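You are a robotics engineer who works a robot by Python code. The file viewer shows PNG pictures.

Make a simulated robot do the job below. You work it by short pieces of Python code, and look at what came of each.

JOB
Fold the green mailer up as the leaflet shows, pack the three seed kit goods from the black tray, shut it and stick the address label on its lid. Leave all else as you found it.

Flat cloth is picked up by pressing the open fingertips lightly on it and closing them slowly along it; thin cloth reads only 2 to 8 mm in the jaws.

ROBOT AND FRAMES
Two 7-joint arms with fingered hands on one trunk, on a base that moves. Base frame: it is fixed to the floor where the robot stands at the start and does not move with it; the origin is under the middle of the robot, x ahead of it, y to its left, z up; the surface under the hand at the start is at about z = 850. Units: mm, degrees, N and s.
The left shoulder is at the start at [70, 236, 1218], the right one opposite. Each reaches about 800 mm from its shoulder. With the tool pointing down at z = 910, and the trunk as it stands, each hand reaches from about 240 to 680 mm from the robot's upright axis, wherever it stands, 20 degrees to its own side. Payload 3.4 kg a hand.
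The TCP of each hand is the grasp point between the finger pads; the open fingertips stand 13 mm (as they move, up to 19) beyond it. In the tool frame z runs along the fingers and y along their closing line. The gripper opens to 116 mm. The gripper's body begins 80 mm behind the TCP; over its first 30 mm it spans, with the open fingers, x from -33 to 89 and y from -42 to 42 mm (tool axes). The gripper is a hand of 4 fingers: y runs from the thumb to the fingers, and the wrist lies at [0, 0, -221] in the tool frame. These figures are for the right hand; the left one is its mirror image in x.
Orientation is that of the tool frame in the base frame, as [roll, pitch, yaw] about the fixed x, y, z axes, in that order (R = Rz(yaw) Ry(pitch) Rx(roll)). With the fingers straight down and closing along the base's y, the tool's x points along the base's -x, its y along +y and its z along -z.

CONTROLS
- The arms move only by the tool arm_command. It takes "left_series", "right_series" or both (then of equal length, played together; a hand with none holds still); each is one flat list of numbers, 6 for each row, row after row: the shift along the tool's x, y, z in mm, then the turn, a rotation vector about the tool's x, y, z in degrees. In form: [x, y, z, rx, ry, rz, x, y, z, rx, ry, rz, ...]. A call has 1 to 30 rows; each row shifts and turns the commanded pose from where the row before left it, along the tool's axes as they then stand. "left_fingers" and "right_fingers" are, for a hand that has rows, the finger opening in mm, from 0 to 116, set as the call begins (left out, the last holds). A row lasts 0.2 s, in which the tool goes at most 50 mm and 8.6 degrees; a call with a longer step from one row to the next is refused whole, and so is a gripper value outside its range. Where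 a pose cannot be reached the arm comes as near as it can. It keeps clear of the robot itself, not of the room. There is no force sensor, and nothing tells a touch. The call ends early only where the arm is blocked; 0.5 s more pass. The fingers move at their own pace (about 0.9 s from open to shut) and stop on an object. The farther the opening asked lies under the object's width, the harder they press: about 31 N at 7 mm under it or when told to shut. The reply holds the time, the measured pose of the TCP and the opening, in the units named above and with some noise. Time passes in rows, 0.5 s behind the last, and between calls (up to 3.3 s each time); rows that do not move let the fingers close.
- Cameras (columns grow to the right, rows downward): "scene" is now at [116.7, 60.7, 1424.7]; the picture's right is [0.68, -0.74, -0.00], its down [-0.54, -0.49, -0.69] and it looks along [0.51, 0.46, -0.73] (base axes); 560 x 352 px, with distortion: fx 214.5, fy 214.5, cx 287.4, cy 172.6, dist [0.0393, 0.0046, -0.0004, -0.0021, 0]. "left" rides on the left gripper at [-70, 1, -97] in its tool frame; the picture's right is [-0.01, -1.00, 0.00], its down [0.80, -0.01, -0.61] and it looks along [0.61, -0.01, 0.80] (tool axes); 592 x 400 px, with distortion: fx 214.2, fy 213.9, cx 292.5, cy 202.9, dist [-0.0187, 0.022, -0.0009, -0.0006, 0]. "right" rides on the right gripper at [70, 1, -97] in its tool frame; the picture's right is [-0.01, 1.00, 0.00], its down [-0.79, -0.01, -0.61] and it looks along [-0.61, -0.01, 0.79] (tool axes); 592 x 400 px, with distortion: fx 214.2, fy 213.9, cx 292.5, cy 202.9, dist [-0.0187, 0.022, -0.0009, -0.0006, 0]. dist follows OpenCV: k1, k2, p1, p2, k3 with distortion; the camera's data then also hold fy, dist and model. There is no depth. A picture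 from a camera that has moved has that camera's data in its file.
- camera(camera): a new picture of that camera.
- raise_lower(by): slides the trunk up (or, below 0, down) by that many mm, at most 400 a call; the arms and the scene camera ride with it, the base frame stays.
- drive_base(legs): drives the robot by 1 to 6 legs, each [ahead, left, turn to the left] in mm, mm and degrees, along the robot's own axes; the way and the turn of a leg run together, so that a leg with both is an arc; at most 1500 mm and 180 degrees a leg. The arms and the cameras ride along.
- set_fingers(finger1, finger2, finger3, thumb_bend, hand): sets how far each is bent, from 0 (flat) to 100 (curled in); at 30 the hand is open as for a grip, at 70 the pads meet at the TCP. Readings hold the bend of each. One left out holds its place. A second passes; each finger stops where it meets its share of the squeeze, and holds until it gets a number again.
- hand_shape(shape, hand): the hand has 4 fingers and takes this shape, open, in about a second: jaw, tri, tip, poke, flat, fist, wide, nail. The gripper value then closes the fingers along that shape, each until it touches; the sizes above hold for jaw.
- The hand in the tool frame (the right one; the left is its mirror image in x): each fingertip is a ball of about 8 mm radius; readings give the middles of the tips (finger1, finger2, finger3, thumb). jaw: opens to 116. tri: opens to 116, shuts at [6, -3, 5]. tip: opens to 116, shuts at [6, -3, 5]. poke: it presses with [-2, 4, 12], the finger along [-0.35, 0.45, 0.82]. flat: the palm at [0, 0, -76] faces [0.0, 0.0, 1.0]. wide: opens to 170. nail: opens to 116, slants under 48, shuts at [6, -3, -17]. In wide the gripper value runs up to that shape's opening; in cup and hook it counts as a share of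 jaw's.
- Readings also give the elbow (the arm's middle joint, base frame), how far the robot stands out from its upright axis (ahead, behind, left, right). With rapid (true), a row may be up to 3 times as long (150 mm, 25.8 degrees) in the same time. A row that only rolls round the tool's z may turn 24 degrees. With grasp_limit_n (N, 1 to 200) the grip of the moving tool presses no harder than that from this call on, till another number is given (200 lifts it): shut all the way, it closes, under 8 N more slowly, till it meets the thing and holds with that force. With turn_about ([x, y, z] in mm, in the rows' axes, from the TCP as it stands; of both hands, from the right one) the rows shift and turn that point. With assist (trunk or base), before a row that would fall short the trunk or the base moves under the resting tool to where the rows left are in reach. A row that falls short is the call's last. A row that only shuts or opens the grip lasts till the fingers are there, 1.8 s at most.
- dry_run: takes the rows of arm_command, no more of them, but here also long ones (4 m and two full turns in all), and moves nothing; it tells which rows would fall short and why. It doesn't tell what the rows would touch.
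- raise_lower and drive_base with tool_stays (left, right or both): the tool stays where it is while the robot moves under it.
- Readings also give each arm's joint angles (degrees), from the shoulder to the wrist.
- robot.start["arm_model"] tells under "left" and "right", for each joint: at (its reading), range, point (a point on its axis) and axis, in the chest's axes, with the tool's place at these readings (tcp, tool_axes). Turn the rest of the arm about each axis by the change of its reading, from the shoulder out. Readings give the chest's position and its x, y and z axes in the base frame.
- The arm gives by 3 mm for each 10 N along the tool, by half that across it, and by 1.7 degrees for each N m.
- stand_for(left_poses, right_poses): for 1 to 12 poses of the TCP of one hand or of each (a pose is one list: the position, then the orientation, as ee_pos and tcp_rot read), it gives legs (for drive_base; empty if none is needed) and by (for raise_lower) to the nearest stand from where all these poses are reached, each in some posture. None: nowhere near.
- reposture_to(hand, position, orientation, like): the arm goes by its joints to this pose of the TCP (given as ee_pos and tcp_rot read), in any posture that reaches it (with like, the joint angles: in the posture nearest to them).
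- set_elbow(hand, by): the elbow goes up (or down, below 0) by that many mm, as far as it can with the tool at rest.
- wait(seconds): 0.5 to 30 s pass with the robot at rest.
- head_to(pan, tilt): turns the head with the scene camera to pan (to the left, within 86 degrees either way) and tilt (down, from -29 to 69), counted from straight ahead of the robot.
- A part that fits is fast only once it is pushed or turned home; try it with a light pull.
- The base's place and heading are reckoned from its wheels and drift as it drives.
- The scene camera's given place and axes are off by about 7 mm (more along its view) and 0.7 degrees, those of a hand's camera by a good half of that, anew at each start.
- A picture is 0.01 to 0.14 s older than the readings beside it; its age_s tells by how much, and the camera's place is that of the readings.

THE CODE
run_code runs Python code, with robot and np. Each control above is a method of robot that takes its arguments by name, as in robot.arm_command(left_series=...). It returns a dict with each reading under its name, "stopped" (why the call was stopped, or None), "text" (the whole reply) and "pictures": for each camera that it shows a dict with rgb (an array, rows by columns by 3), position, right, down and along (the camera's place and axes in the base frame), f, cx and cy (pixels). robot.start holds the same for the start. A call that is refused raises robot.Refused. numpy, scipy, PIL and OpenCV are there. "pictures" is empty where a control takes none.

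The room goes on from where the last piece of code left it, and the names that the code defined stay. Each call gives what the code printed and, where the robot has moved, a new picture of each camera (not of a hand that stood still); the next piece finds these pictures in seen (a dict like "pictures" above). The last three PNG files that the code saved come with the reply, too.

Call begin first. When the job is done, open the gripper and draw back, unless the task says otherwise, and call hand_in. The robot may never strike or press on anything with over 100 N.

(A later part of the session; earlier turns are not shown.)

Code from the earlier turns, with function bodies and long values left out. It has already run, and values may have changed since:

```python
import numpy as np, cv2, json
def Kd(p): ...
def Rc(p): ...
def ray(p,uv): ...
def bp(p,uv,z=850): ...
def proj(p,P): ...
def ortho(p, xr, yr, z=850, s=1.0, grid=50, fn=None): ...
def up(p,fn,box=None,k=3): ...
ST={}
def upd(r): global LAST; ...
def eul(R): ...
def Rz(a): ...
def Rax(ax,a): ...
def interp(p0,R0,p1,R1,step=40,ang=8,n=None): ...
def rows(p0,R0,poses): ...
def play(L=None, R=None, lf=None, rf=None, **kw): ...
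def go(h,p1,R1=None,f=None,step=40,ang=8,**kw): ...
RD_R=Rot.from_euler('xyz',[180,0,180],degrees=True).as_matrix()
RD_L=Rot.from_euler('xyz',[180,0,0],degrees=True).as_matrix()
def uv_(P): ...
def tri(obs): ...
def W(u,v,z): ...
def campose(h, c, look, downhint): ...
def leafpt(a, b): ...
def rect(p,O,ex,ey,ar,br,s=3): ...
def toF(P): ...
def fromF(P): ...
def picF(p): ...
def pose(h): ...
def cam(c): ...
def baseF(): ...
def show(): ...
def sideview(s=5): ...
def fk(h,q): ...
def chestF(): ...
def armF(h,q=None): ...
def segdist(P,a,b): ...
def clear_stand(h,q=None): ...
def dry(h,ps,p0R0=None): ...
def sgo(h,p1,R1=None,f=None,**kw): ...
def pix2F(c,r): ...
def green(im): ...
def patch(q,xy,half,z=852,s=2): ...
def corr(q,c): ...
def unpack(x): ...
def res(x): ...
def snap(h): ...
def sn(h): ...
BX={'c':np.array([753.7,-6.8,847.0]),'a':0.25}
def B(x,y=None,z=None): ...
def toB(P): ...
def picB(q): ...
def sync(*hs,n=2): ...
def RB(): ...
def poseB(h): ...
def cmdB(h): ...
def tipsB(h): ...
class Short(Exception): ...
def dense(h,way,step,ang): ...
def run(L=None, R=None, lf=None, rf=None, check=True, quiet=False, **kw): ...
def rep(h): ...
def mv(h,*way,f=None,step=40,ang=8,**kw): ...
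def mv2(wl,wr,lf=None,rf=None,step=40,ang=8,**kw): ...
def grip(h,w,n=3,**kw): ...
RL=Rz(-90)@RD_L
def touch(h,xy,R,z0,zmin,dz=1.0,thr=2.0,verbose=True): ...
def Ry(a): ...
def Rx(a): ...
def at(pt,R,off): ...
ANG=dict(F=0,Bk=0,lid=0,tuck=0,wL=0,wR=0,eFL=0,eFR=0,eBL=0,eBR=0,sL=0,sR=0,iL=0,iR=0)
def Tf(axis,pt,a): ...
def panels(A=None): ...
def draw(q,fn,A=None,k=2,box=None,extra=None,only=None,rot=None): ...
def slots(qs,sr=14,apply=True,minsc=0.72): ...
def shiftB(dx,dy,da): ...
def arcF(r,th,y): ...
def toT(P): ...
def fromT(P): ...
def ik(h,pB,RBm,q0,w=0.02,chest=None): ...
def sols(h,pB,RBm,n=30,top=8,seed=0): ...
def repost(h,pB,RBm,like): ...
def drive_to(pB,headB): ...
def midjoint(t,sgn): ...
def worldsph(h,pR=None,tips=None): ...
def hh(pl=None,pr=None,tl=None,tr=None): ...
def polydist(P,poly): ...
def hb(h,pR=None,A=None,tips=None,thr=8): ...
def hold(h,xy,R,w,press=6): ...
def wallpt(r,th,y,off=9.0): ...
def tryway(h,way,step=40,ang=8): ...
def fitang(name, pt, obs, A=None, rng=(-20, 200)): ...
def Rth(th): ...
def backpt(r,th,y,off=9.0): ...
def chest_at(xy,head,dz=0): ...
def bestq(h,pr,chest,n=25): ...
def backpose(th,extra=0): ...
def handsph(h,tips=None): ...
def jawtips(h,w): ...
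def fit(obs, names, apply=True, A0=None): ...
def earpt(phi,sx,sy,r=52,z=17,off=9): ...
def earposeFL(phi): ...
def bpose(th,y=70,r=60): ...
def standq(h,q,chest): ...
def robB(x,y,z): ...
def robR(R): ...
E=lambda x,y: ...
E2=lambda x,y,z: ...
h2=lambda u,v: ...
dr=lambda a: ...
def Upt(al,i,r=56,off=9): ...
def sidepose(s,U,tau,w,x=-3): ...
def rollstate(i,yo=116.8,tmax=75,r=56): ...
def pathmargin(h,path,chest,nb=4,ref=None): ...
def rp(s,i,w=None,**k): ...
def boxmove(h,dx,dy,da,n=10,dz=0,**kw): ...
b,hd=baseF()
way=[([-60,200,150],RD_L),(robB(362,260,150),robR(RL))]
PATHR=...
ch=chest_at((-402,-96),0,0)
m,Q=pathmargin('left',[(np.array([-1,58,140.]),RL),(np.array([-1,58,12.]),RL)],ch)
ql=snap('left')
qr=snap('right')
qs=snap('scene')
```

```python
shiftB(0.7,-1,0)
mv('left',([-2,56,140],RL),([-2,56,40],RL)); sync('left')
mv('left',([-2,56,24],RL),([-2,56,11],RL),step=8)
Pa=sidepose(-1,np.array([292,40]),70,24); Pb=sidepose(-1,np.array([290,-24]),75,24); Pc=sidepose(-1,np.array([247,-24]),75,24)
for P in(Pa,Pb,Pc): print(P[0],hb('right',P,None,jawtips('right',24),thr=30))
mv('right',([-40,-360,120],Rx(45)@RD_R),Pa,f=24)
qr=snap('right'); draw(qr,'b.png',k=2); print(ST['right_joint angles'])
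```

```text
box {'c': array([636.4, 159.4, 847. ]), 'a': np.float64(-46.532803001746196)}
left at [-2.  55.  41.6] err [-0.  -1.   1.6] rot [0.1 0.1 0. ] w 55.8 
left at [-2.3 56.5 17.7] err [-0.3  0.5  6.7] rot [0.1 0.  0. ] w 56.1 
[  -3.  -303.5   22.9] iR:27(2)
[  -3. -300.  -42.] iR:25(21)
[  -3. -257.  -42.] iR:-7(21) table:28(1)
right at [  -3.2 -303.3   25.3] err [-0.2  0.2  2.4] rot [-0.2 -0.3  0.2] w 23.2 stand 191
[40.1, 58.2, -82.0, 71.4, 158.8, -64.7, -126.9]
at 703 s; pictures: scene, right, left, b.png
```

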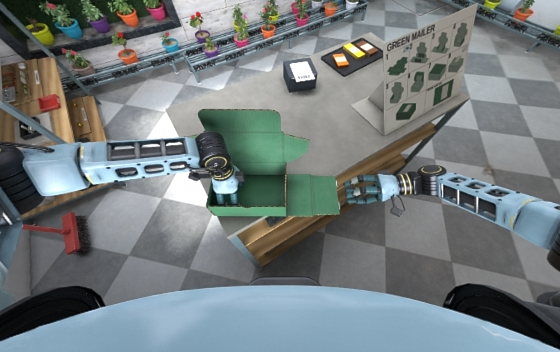

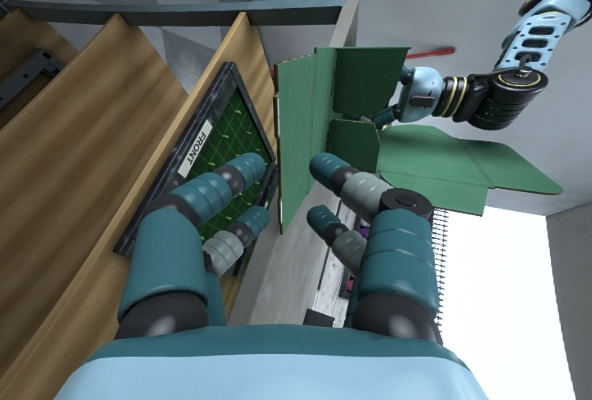

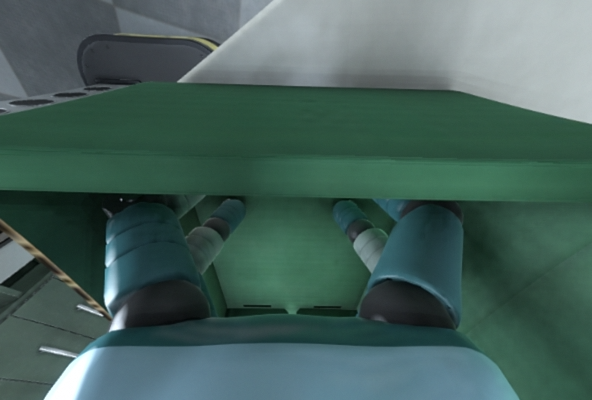

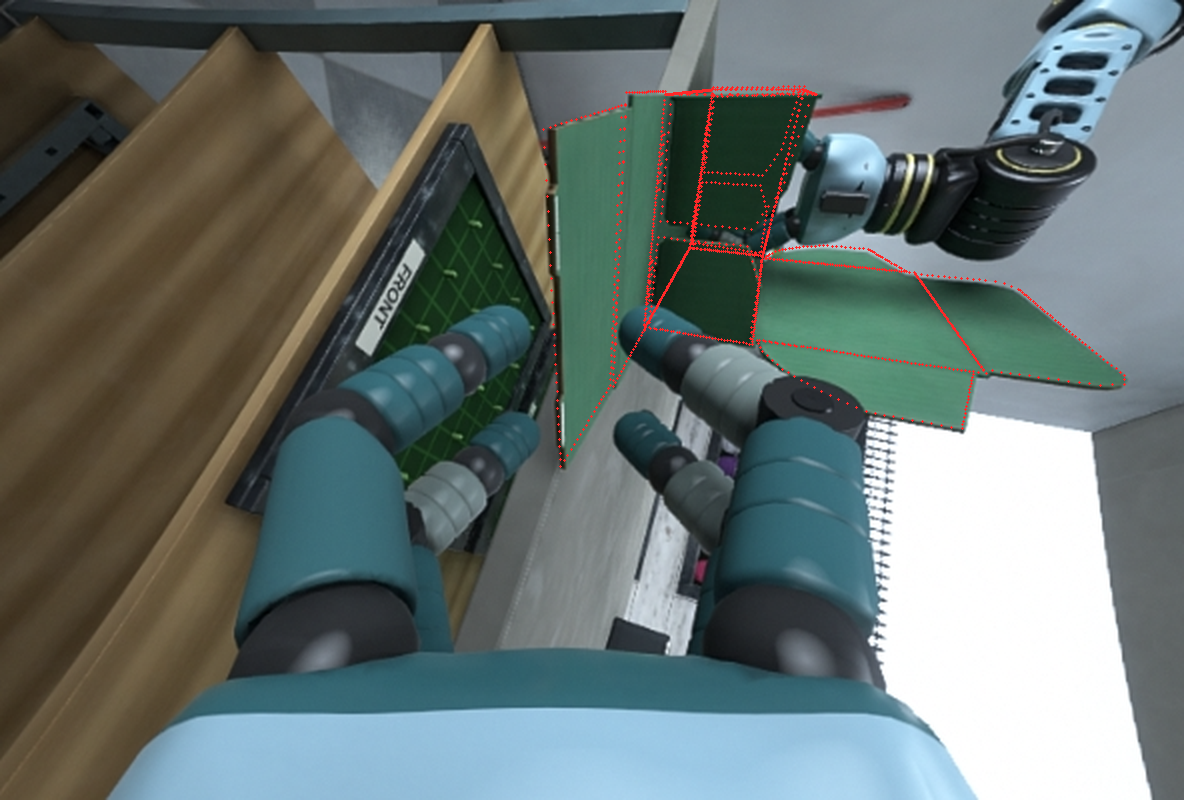

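```python
mv('right',Pb,Pc,step=20); print(ST['right_joint angles'])
mv('right',*[sidepose(-1,Upt(a,0),75,24) for a in(0,10,20,32)],step=15)
for a in(36,45,58): print(a,hb('right',sidepose(-1,Upt(a,0),75,66),{'sR':a},jawtips('right',66),thr=25))
print(ST['right_joint angles'])
qs=snap('scene');draw(qs,'c.png',{'sR':32},k=5,box=(170,80,390,230))
```

```text
right at [  -2.4 -257.8  -40.8] err [ 0.6 -0.8  1.2] rot [ 0.  -0.4  0.2] w 23.2 stand 177
[25.4, 37.3, -58.5, 49.0, 143.1, -74.2, -129.4]
right at [  -4.6 -242.2   49.9] err [-1.6 -1.2  0.6] rot [-0.2 -0.6  0.2] w 23.2 stand 200
36 iR:1(20)
45 iR:0(0)/2(20) table:24(2)
58 iR:-0(0)/4(20)
[22.0, 52.5, -54.3, 80.1, 142.6, -63.0, -114.5]
at 708 s; pictures: scene, right, c.png
```

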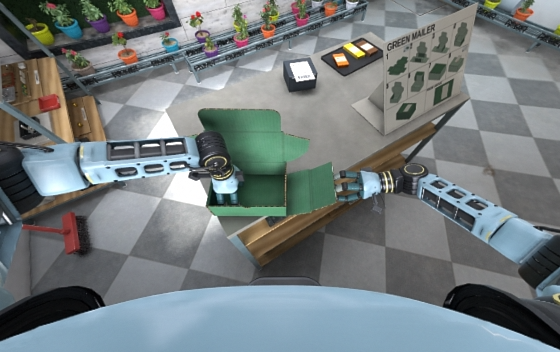

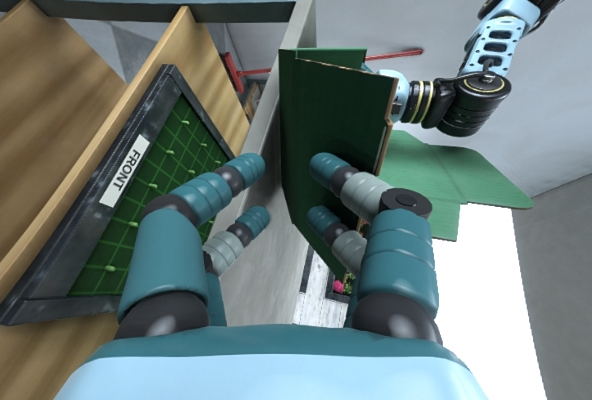

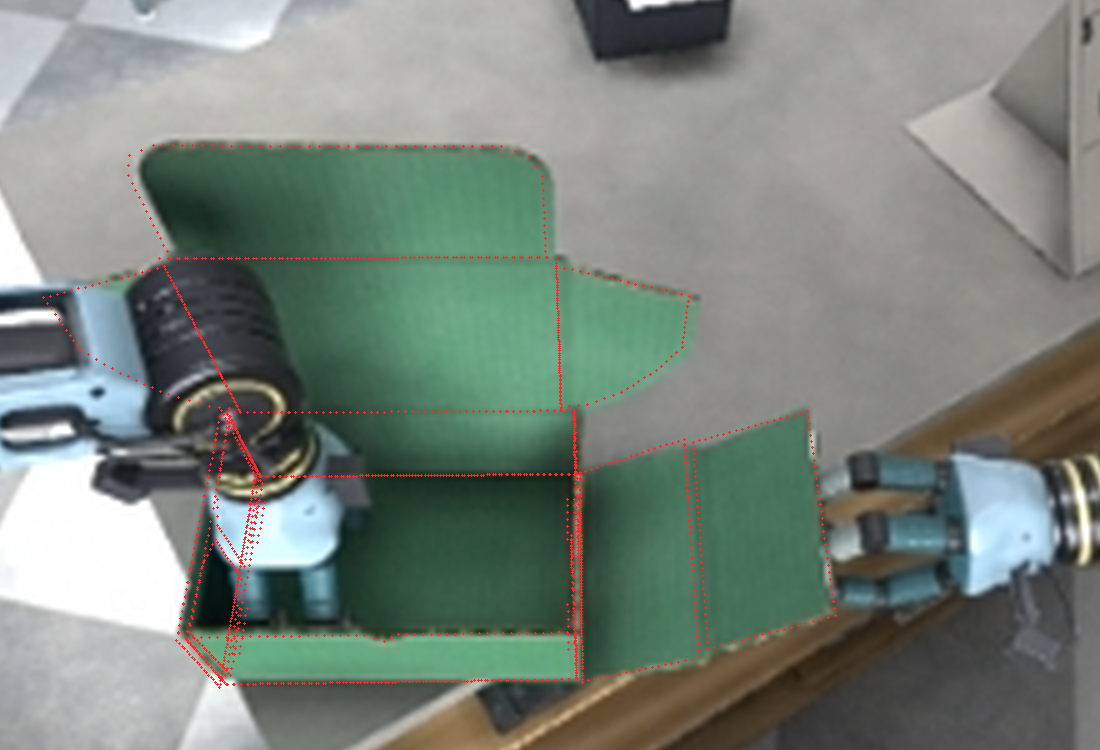

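```python
mv('right',*[sidepose(-1,Upt(a,0),75,66) for a in(36,43,50,58,64,70,76)],f=66,step=12)
qs=snap('scene');draw(qs,'a.png',{'sR':72,'iR':12},k=5,box=(170,80,390,230))
mv('right',*[sidepose(-1,Upt(a,0),75,66) for a in(83,90)],step=8); rep('left')
qr=snap('right'); draw(qr,'b.png',{'sR':84,'iR':16},k=2)
qs=snap('scene');draw(qs,'c.png',{'sR':84,'iR':16},k=5,box=(170,80,390,230))
```

```text
right at [  -2.6 -166.    96.8] err [ 0.4 -0.5  0.6] rot [ 0.1 -0.5  0.2] w 66.7 stand 223
right at [  -4.4 -132.8  102.5] err [-1.4 -0.8  0. ] rot [ 0.  -0.5  0.2] w 65.5 stand 234
left at [-2.7 55.2 18.7] err [-0.7 -0.8  7.7] rot [-0.1  0.1 -0.1] w 56.3
at 714 s; pictures: scene, right, a.png, b.png, c.png
```

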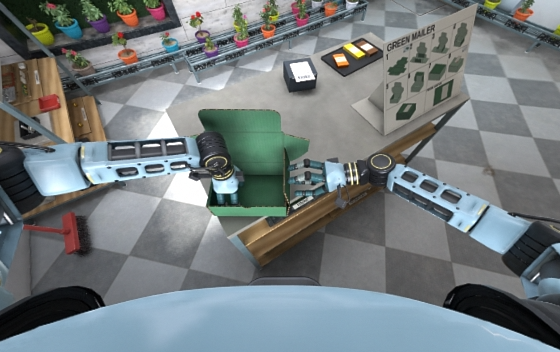

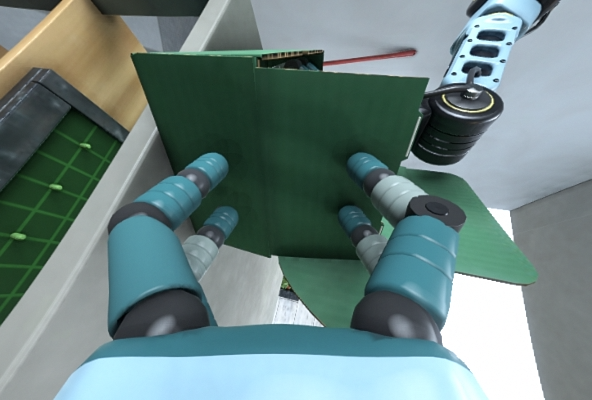

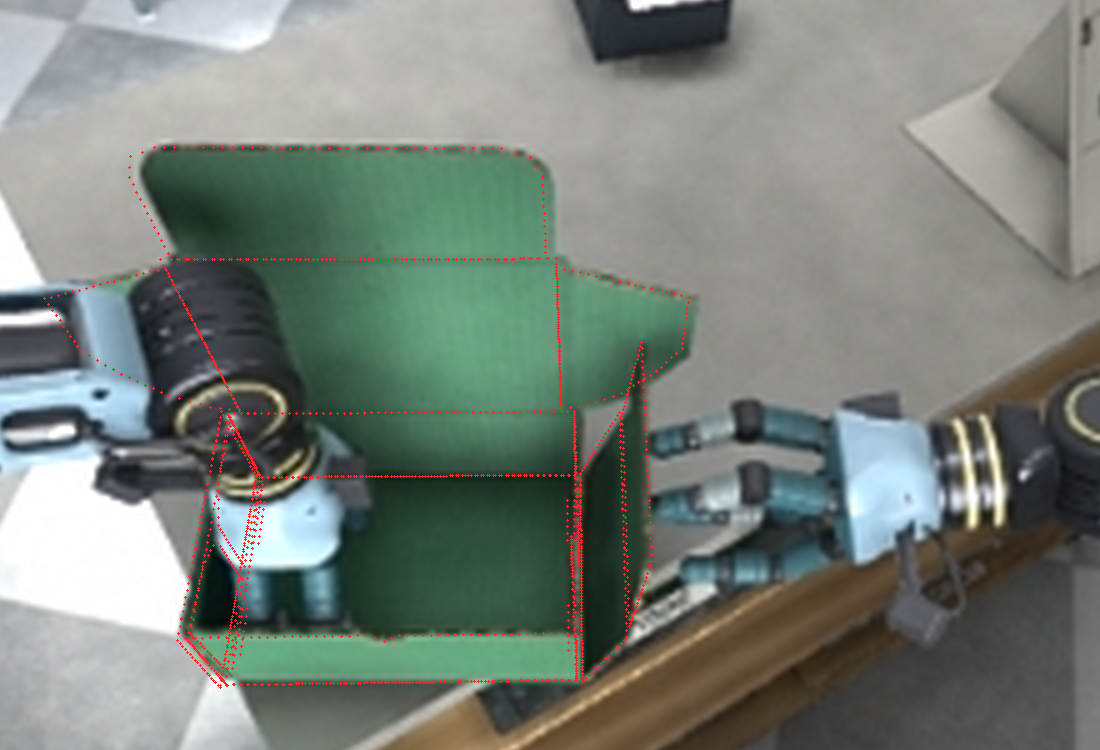

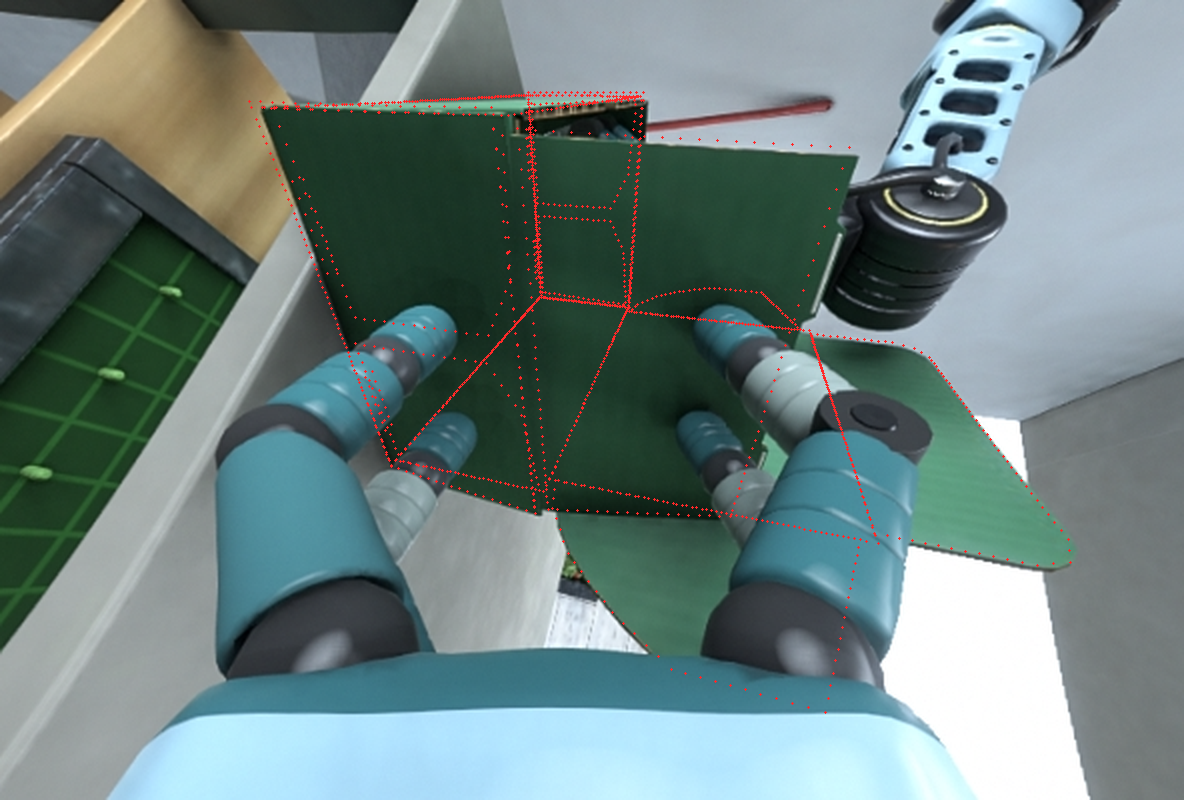

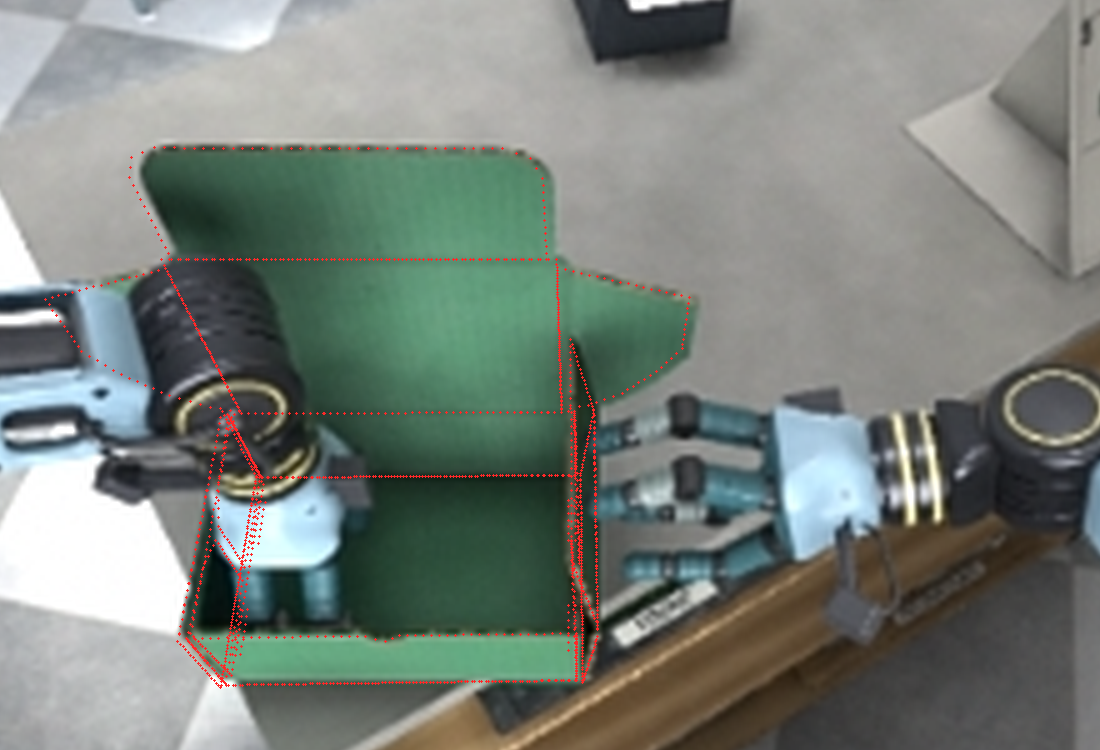

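```python
mv('right',*[rp(-1,i) for i in(10,20,32,45,58,70)],step=10,ang=5)
qr=snap('right'); draw(qr,'a.png',{'sR':90,'iR':70},k=2)
for i in(85,100):
    U,tau,w=rollstate(i); mv('right',rp(-1,i),f=round(w),step=5,ang=4,grasp_limit_n=25); print(i,round(w),tipsB('right')[[0,3]].round(1).tolist())
rep('left')
qr=snap('right'); draw(qr,'b.png',{'sR':90,'iR':100},k=2)
```

```text
right at [ -4.3 -90.   90.4] err [-1.3 -1.1  1.9] rot [ 0.1 -0.3  0. ] w 65.9 stand 306
right at [ -3.1 -89.1  84.6] err [-0.1 -4.1  1.5] rot [-0.1 -0.4  0. ] w 52.5 stand 327
85 62 [[-22.3, -59.4, 95.3], [-22.3, -117.9, 64.1]]
right at [ -2.4 -84.   76.4] err [ 0.6 -0.9  1.3] rot [ 0.  -0.5  0.2] w 58.0 stand 336
100 58 [[-21.8, -49.7, 83.2], [-21.8, -119.2, 59.2]]
left at [-2.8 55.  18.9] err [-0.8 -1.   7.9] rot [ 0.2 -0.1 -0.3] w 56.0
at 719 s; pictures: scene, right, a.png, b.png
```

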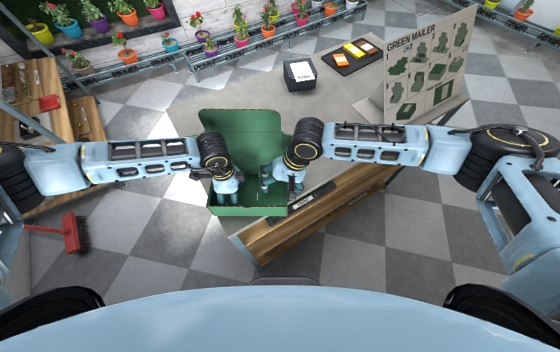

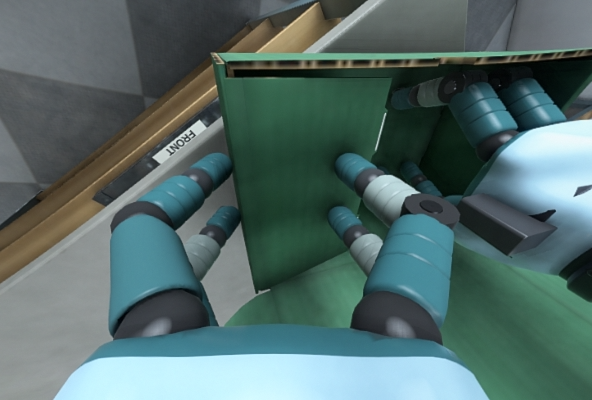

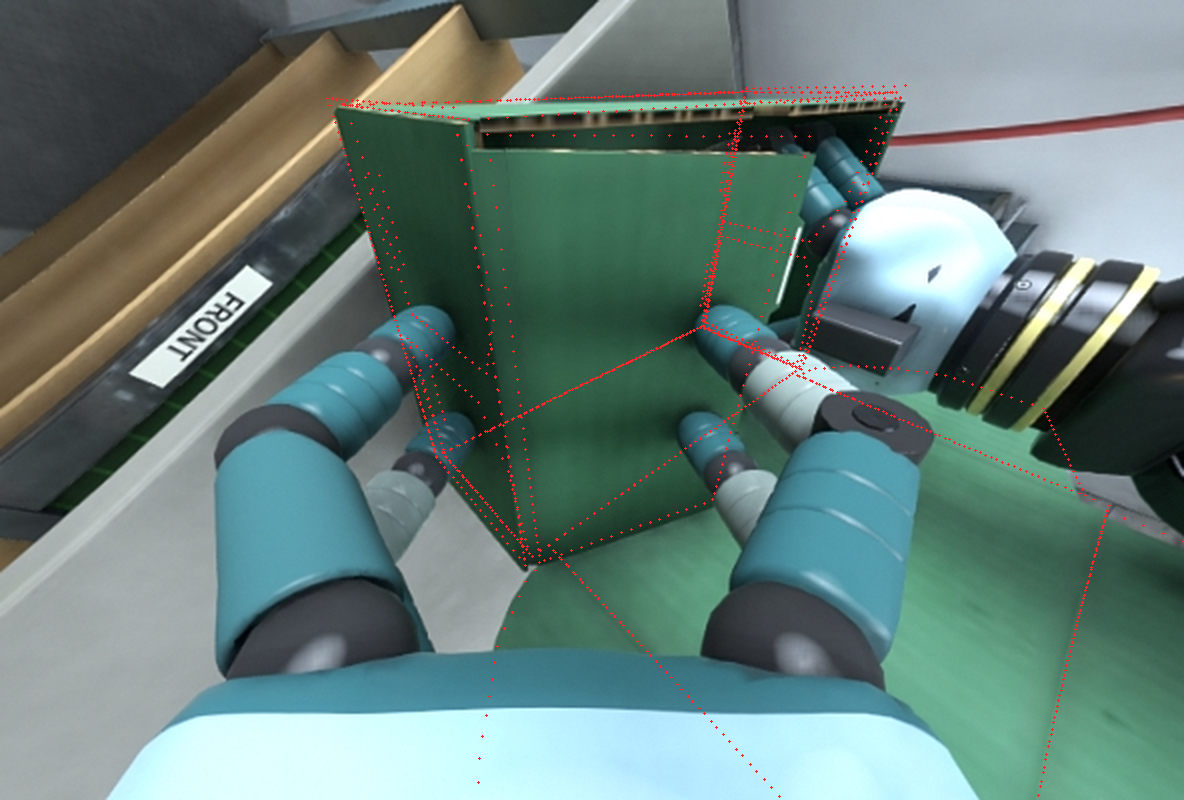

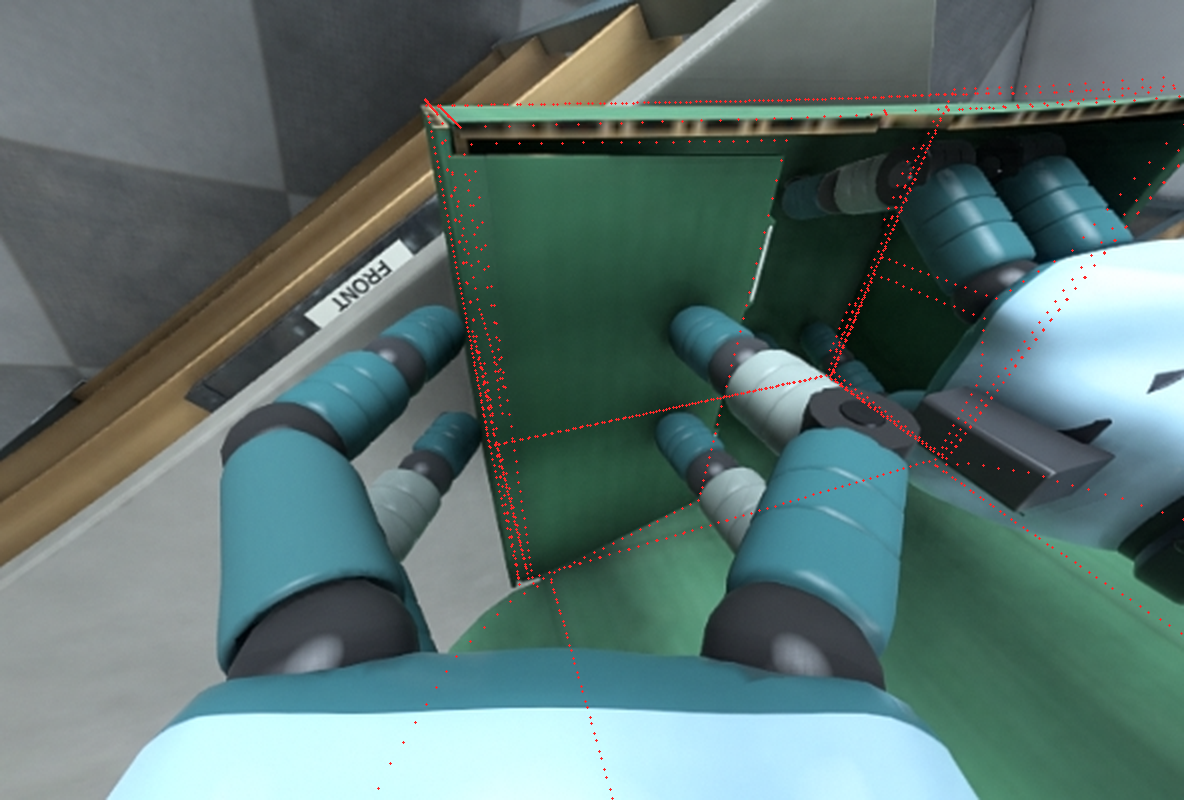

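```python
shiftB(1,-2,0)
for i in(118,135,150):
    U,tau,w=rollstate(i); mv('right',rp(-1,i),f=round(w),step=5,ang=4); print(i,round(w),tipsB('right')[[0,3]].round(1).tolist())
ql=snap('left'); up(ql,'a.png',(150,250,450,400),4)
mv('right',([-2,-96,36],RD_R),([-2,-98,35],RD_R),f=20,step=5,ang=4); print(tipsB('right').round(1).tolist())
mv('right',([-2,-101,34],RD_R),([-2,-103.5,33],RD_R),([-2,-103.5,33],RD_R),([-2,-103.5,33],RD_R),f=0,step=3,ang=4); print(tipsB('right').round(1).tolist())
rep('left')
qr=snap('right'); draw(qr,'b.png',{'sR':90,'iR':180},k=2)
ql=snap('left'); up(ql,'c.png',(150,250,450,400),4)
```

```text
box {'c': array([635.7, 157.3, 847. ]), 'a': np.float64(-46.532803001746196)}
right at [ -5.1 -84.4  65.6] err [-2.1 -0.7  3.6] rot [-0.1 -0.3  0. ] w 40.6 stand 338
118 53 [[-23.8, -61.2, 65.4], [-24.1, -113.0, 56.1]]
right at [ -4.9 -86.3  52.9] err [-1.9  0.4  2.2] rot [-0.1 -0.2  0. ] w 43.1 stand 342
135 45 [[-23.7, -59.8, 50.8], [-23.9, -117.0, 45.6]]
right at [ -3.9 -93.2  41.5] err [-0.9 -1.6  1.3] rot [-0.2 -0.2 -0.1] w 28.8 stand 342
150 35 [[-23.1, -77.4, 39.7], [-22.5, -114.1, 37.9]]
right at [ -3.8 -96.3  41.2] err [-1.8  1.7  6.2] rot [ 0.5 -0.3  0.1] w 26.0 stand 345
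[[-22.4, -80.8, 38.3], [15.3, -82.4, 38.2], [15.4, -114.0, 38.5], [-22.4, -114.0, 37.1]]
right at [  -3.4 -101.8   39.2] err [-1.4  1.7  6.2] rot [ 0.1 -0.3  0. ] w 20.3 stand 342
[[-22.9, -94.1, 38.5], [15.9, -94.5, 39.0], [15.2, -114.2, 38.5], [-22.6, -113.3, 38.3]]
left at [-3.5 56.8 18.9] err [-0.5 -1.2  7.9] rot [ 0.3  0.1 -0.4] w 55.8
at 725 s; pictures: scene, right, a.png, b.png, c.png
```

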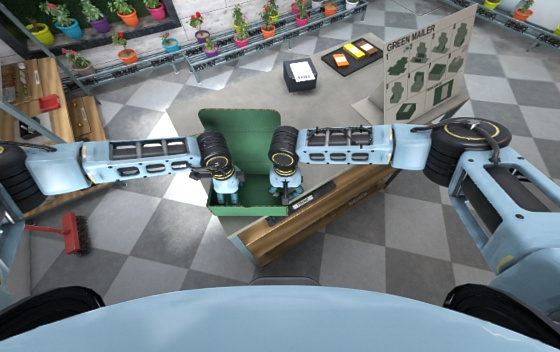

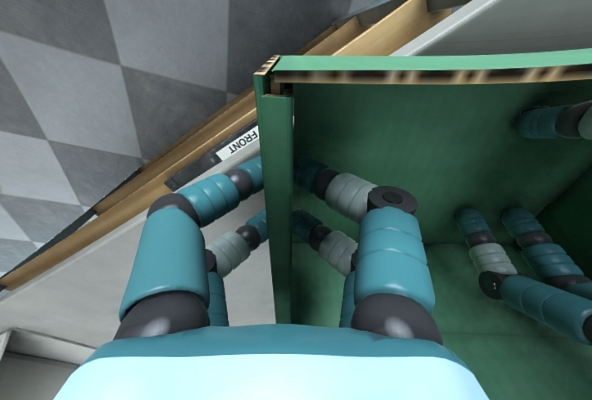

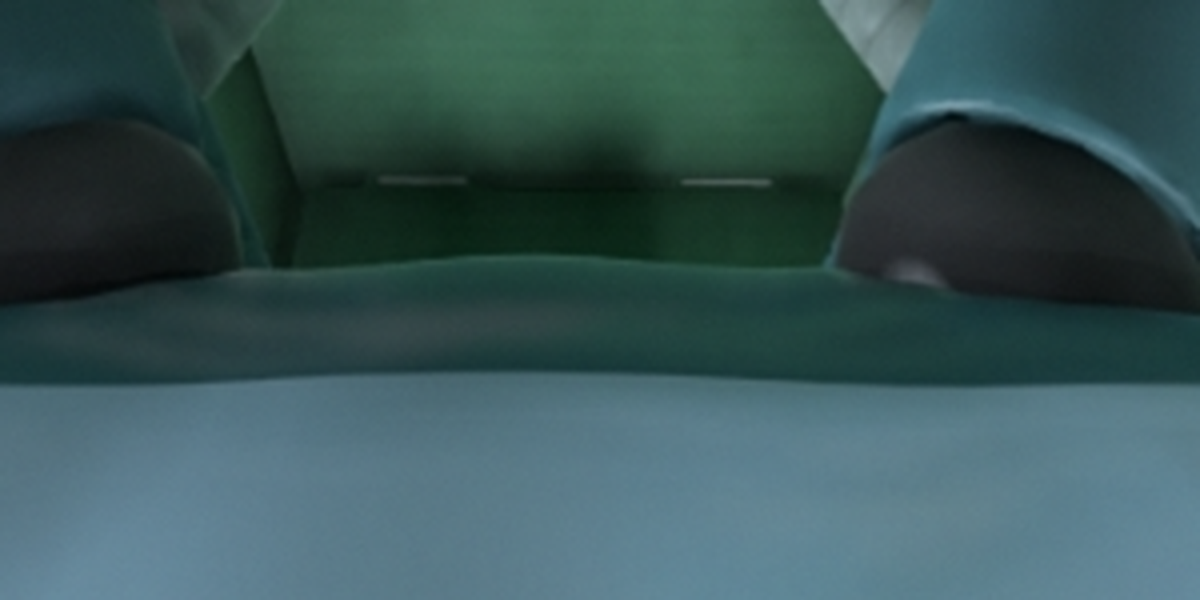

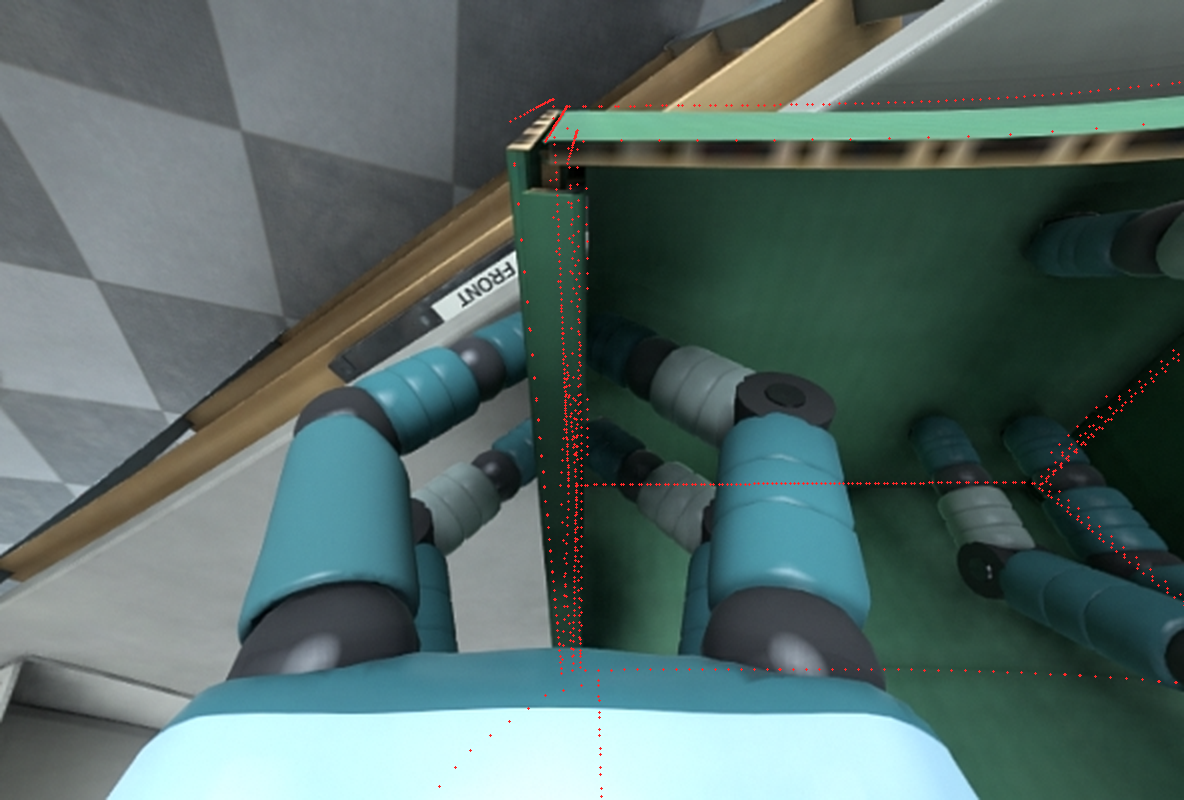

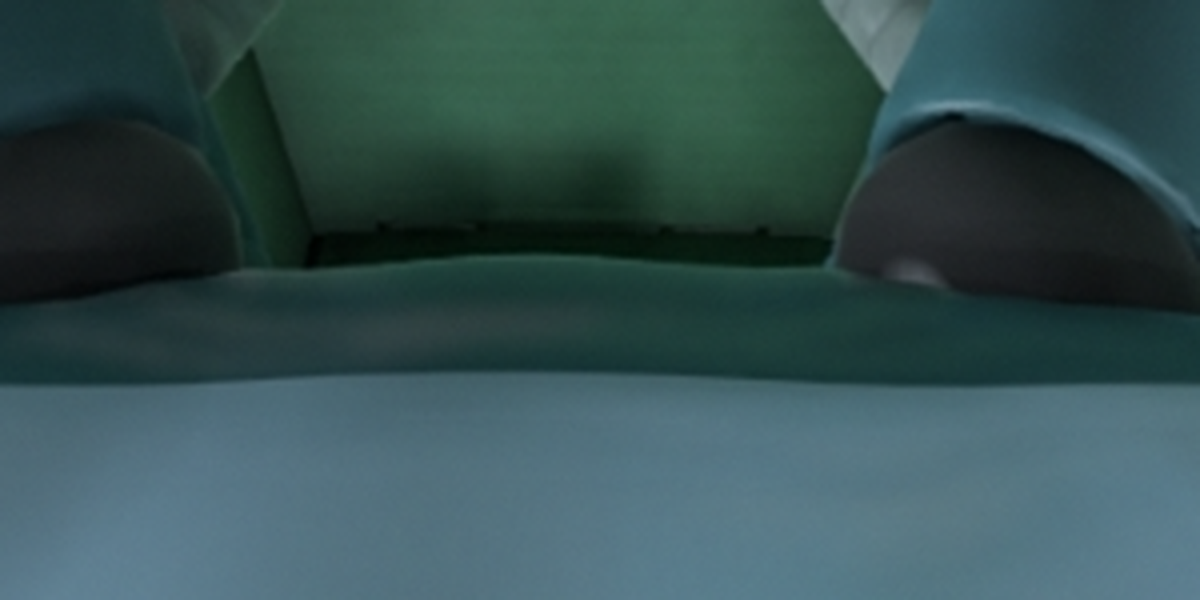

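```python
mv('right',([-2,-103,38],RD_R),step=3)
grip('right',40,n=4); upd(robot.wait(seconds=1.5))
ql=snap('left'); up(ql,'c.png',(150,250,450,400),4)
qr=snap('right'); draw(qr,'b.png',{'sR':90,'iR':180},k=2)
```

```text
right at [  -3.6 -102.2   38.2] err [-1.6  0.8  0.2] rot [ 0.1 -0.2  0. ] w 19.7 stand 342
right at [  -2.8 -103.3   38.5] err [-0.8 -0.3  0.5] rot [ 0.1 -0.3 -0.1] w 39.5 stand 342
at 730 s; pictures: scene, right, c.png, b.png
```

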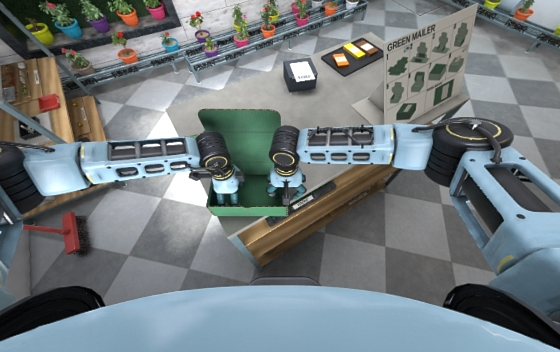

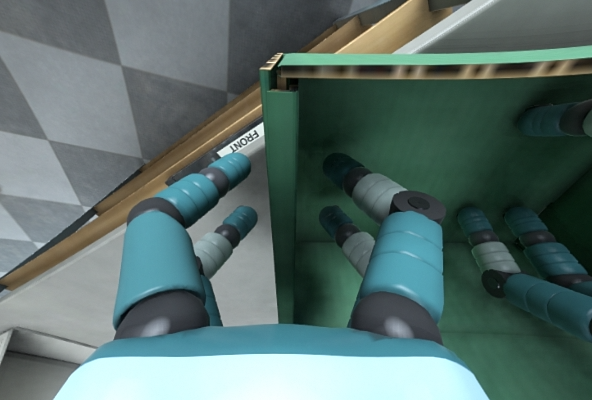

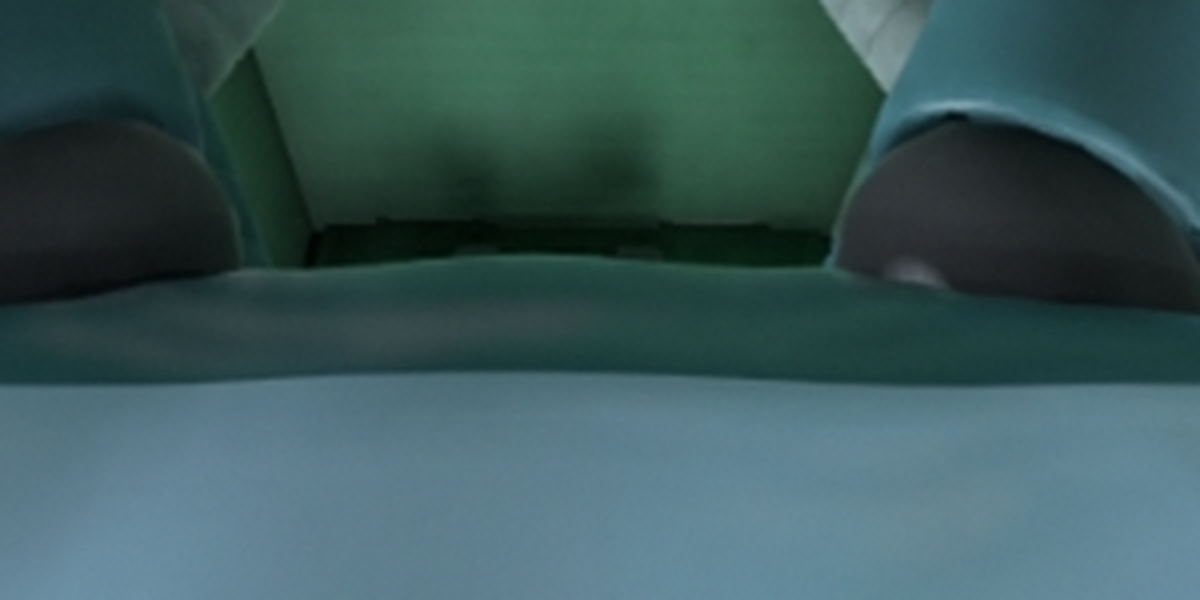

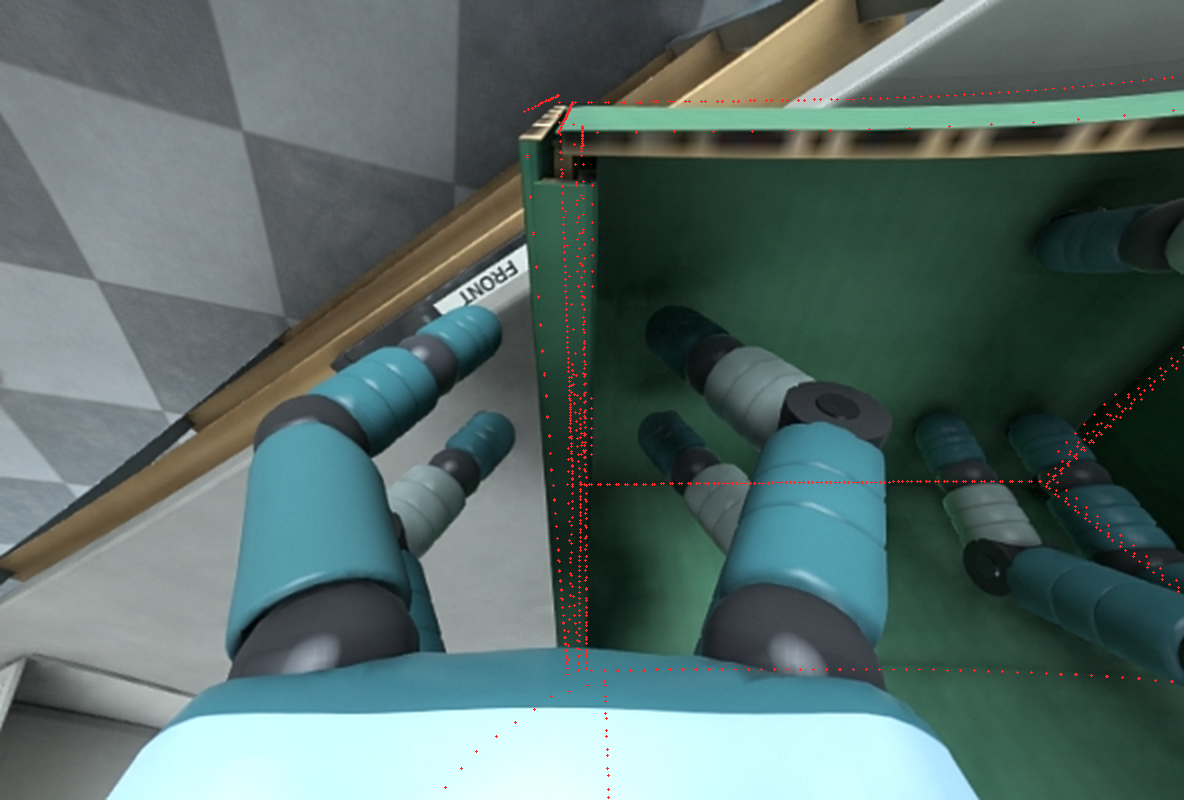

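```python
ANG.update(sR=90,iR=180,eFR=90,eBR=90)
for u,v in[(350,222),(580,222),(800,226),(420,217),(710,224)]:
    print(toB(bp(ql,(150+(u+.5)/4-.5,250+(v+.5)/4-.5),848.6)))
mv('right',([-4,-103,125],RD_R),([-20,-190,130],RD_R),step=25)
mv('left',([-3,58,30],RL),step=8); mv('left',([-3,20,60],RL),([-3,-10,75],Rx(-15)@RL),f=100)
ql=snap('left'); draw(ql,'a.png',k=5,box=(180,200,420,340),only=['slot','base']); up(ql,'b.png',(180,200,420,340),5)
```

```text
[[-59.7 -98.3   1.6]]
[[  1.7 -97.5   1.6]]
[[ 60.7 -99.1   1.6]]
[[-40.7 -95.4   1.6]]
[[ 36.4 -98.2   1.6]]
right at [ -20.8 -190.9  132.3] err [-0.8 -0.9  2.3] rot [ 0.3 -0.5  0. ] w 39.5 stand 335
left at [-3.  57.7 28.7] err [ 0.  -0.3 -1.3] rot [-0.1  0.1  0. ] w 56.2 
left at [ -3.3 -10.7  73.5] err [-0.3 -0.7 -1.5] rot [-0.1 -0.4 -0.1] w 100.1
at 736 s; pictures: scene, right, left, a.png, b.png
```

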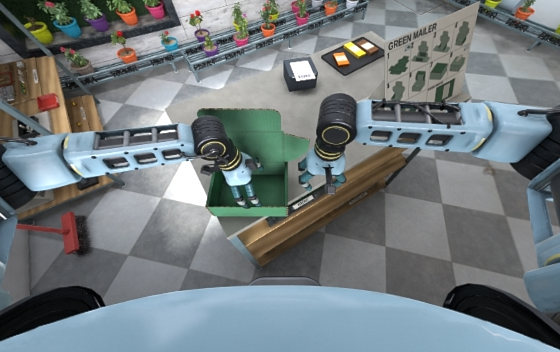

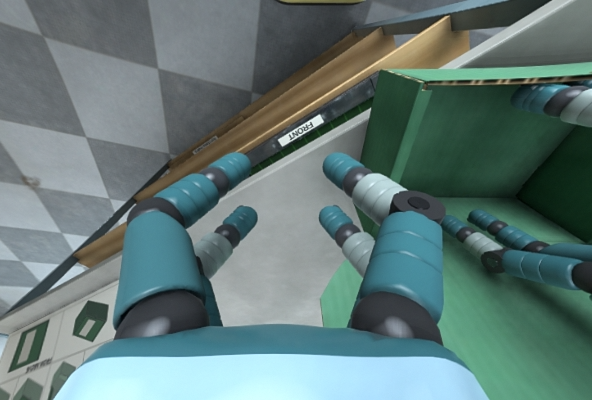

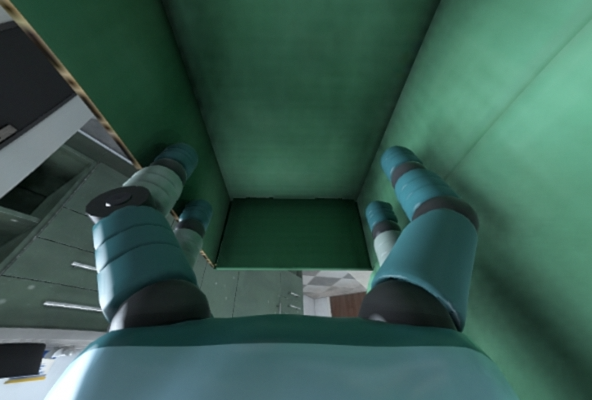

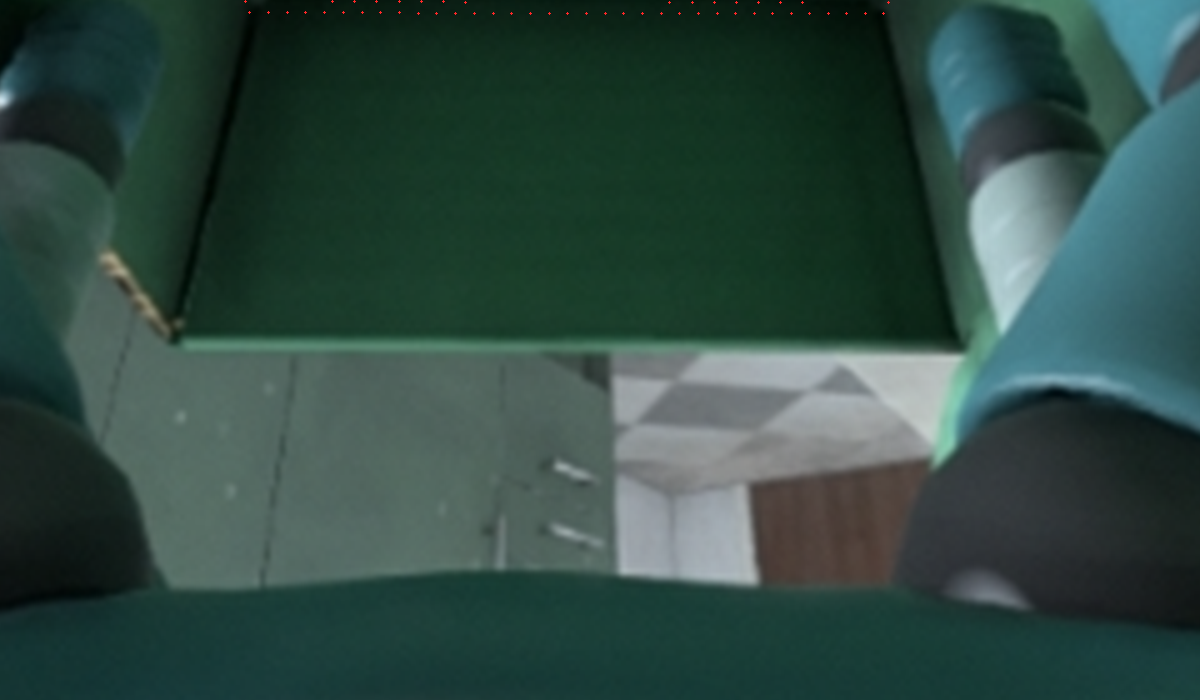

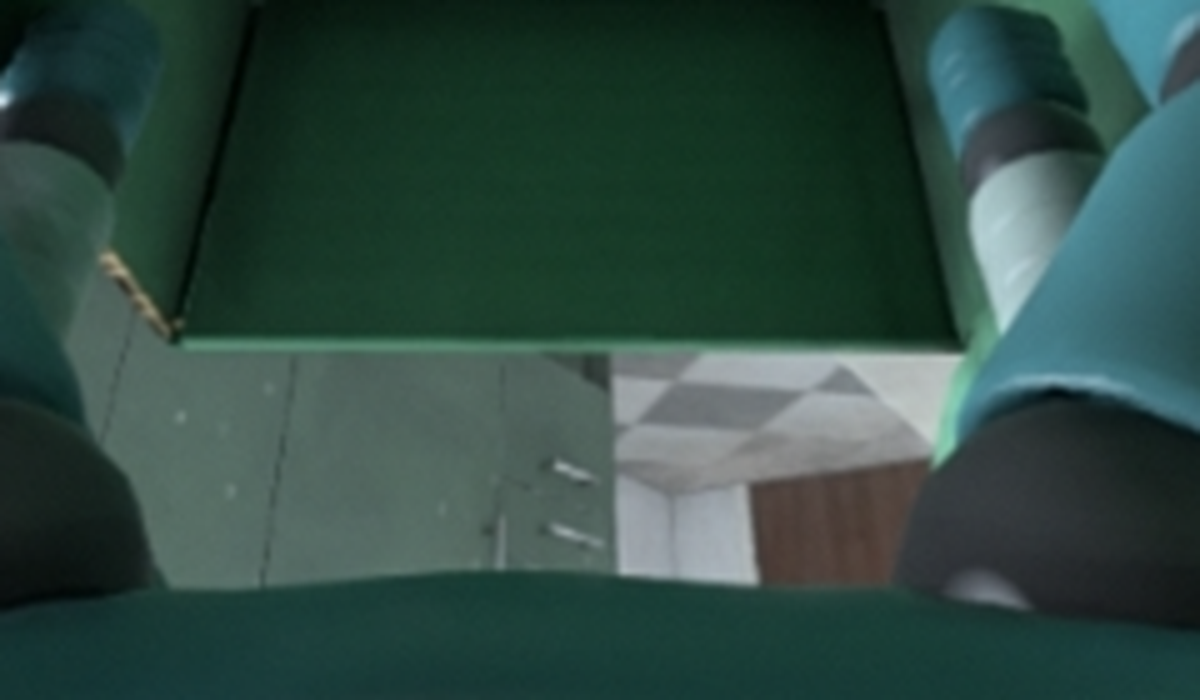

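```python
grip('left',60,n=3)
mv('left',([-3,-35,55],Rx(-5)@RL),step=15)
ql=snap('left'); 
im=np.clip(ql['rgb'].astype(float)*2.2,0,255).astype(np.uint8); q2=dict(ql); q2['rgb']=im
up(q2,'a.png',(190,190,410,290),6); draw(q2,'b.png',k=6,box=(190,190,410,290),only=['slot','base'])
```

```text
left at [ -3.3 -10.5  73.3] err [-0.3 -0.5 -1.7] rot [-0.2 -0.4 -0.1] w 59.4 
left at [ -2.8 -36.   53.4] err [ 0.2 -1.  -1.6] rot [-0.3  0.  -0.2] w 59.5
at 739 s; pictures: scene, left, a.png, b.png
```

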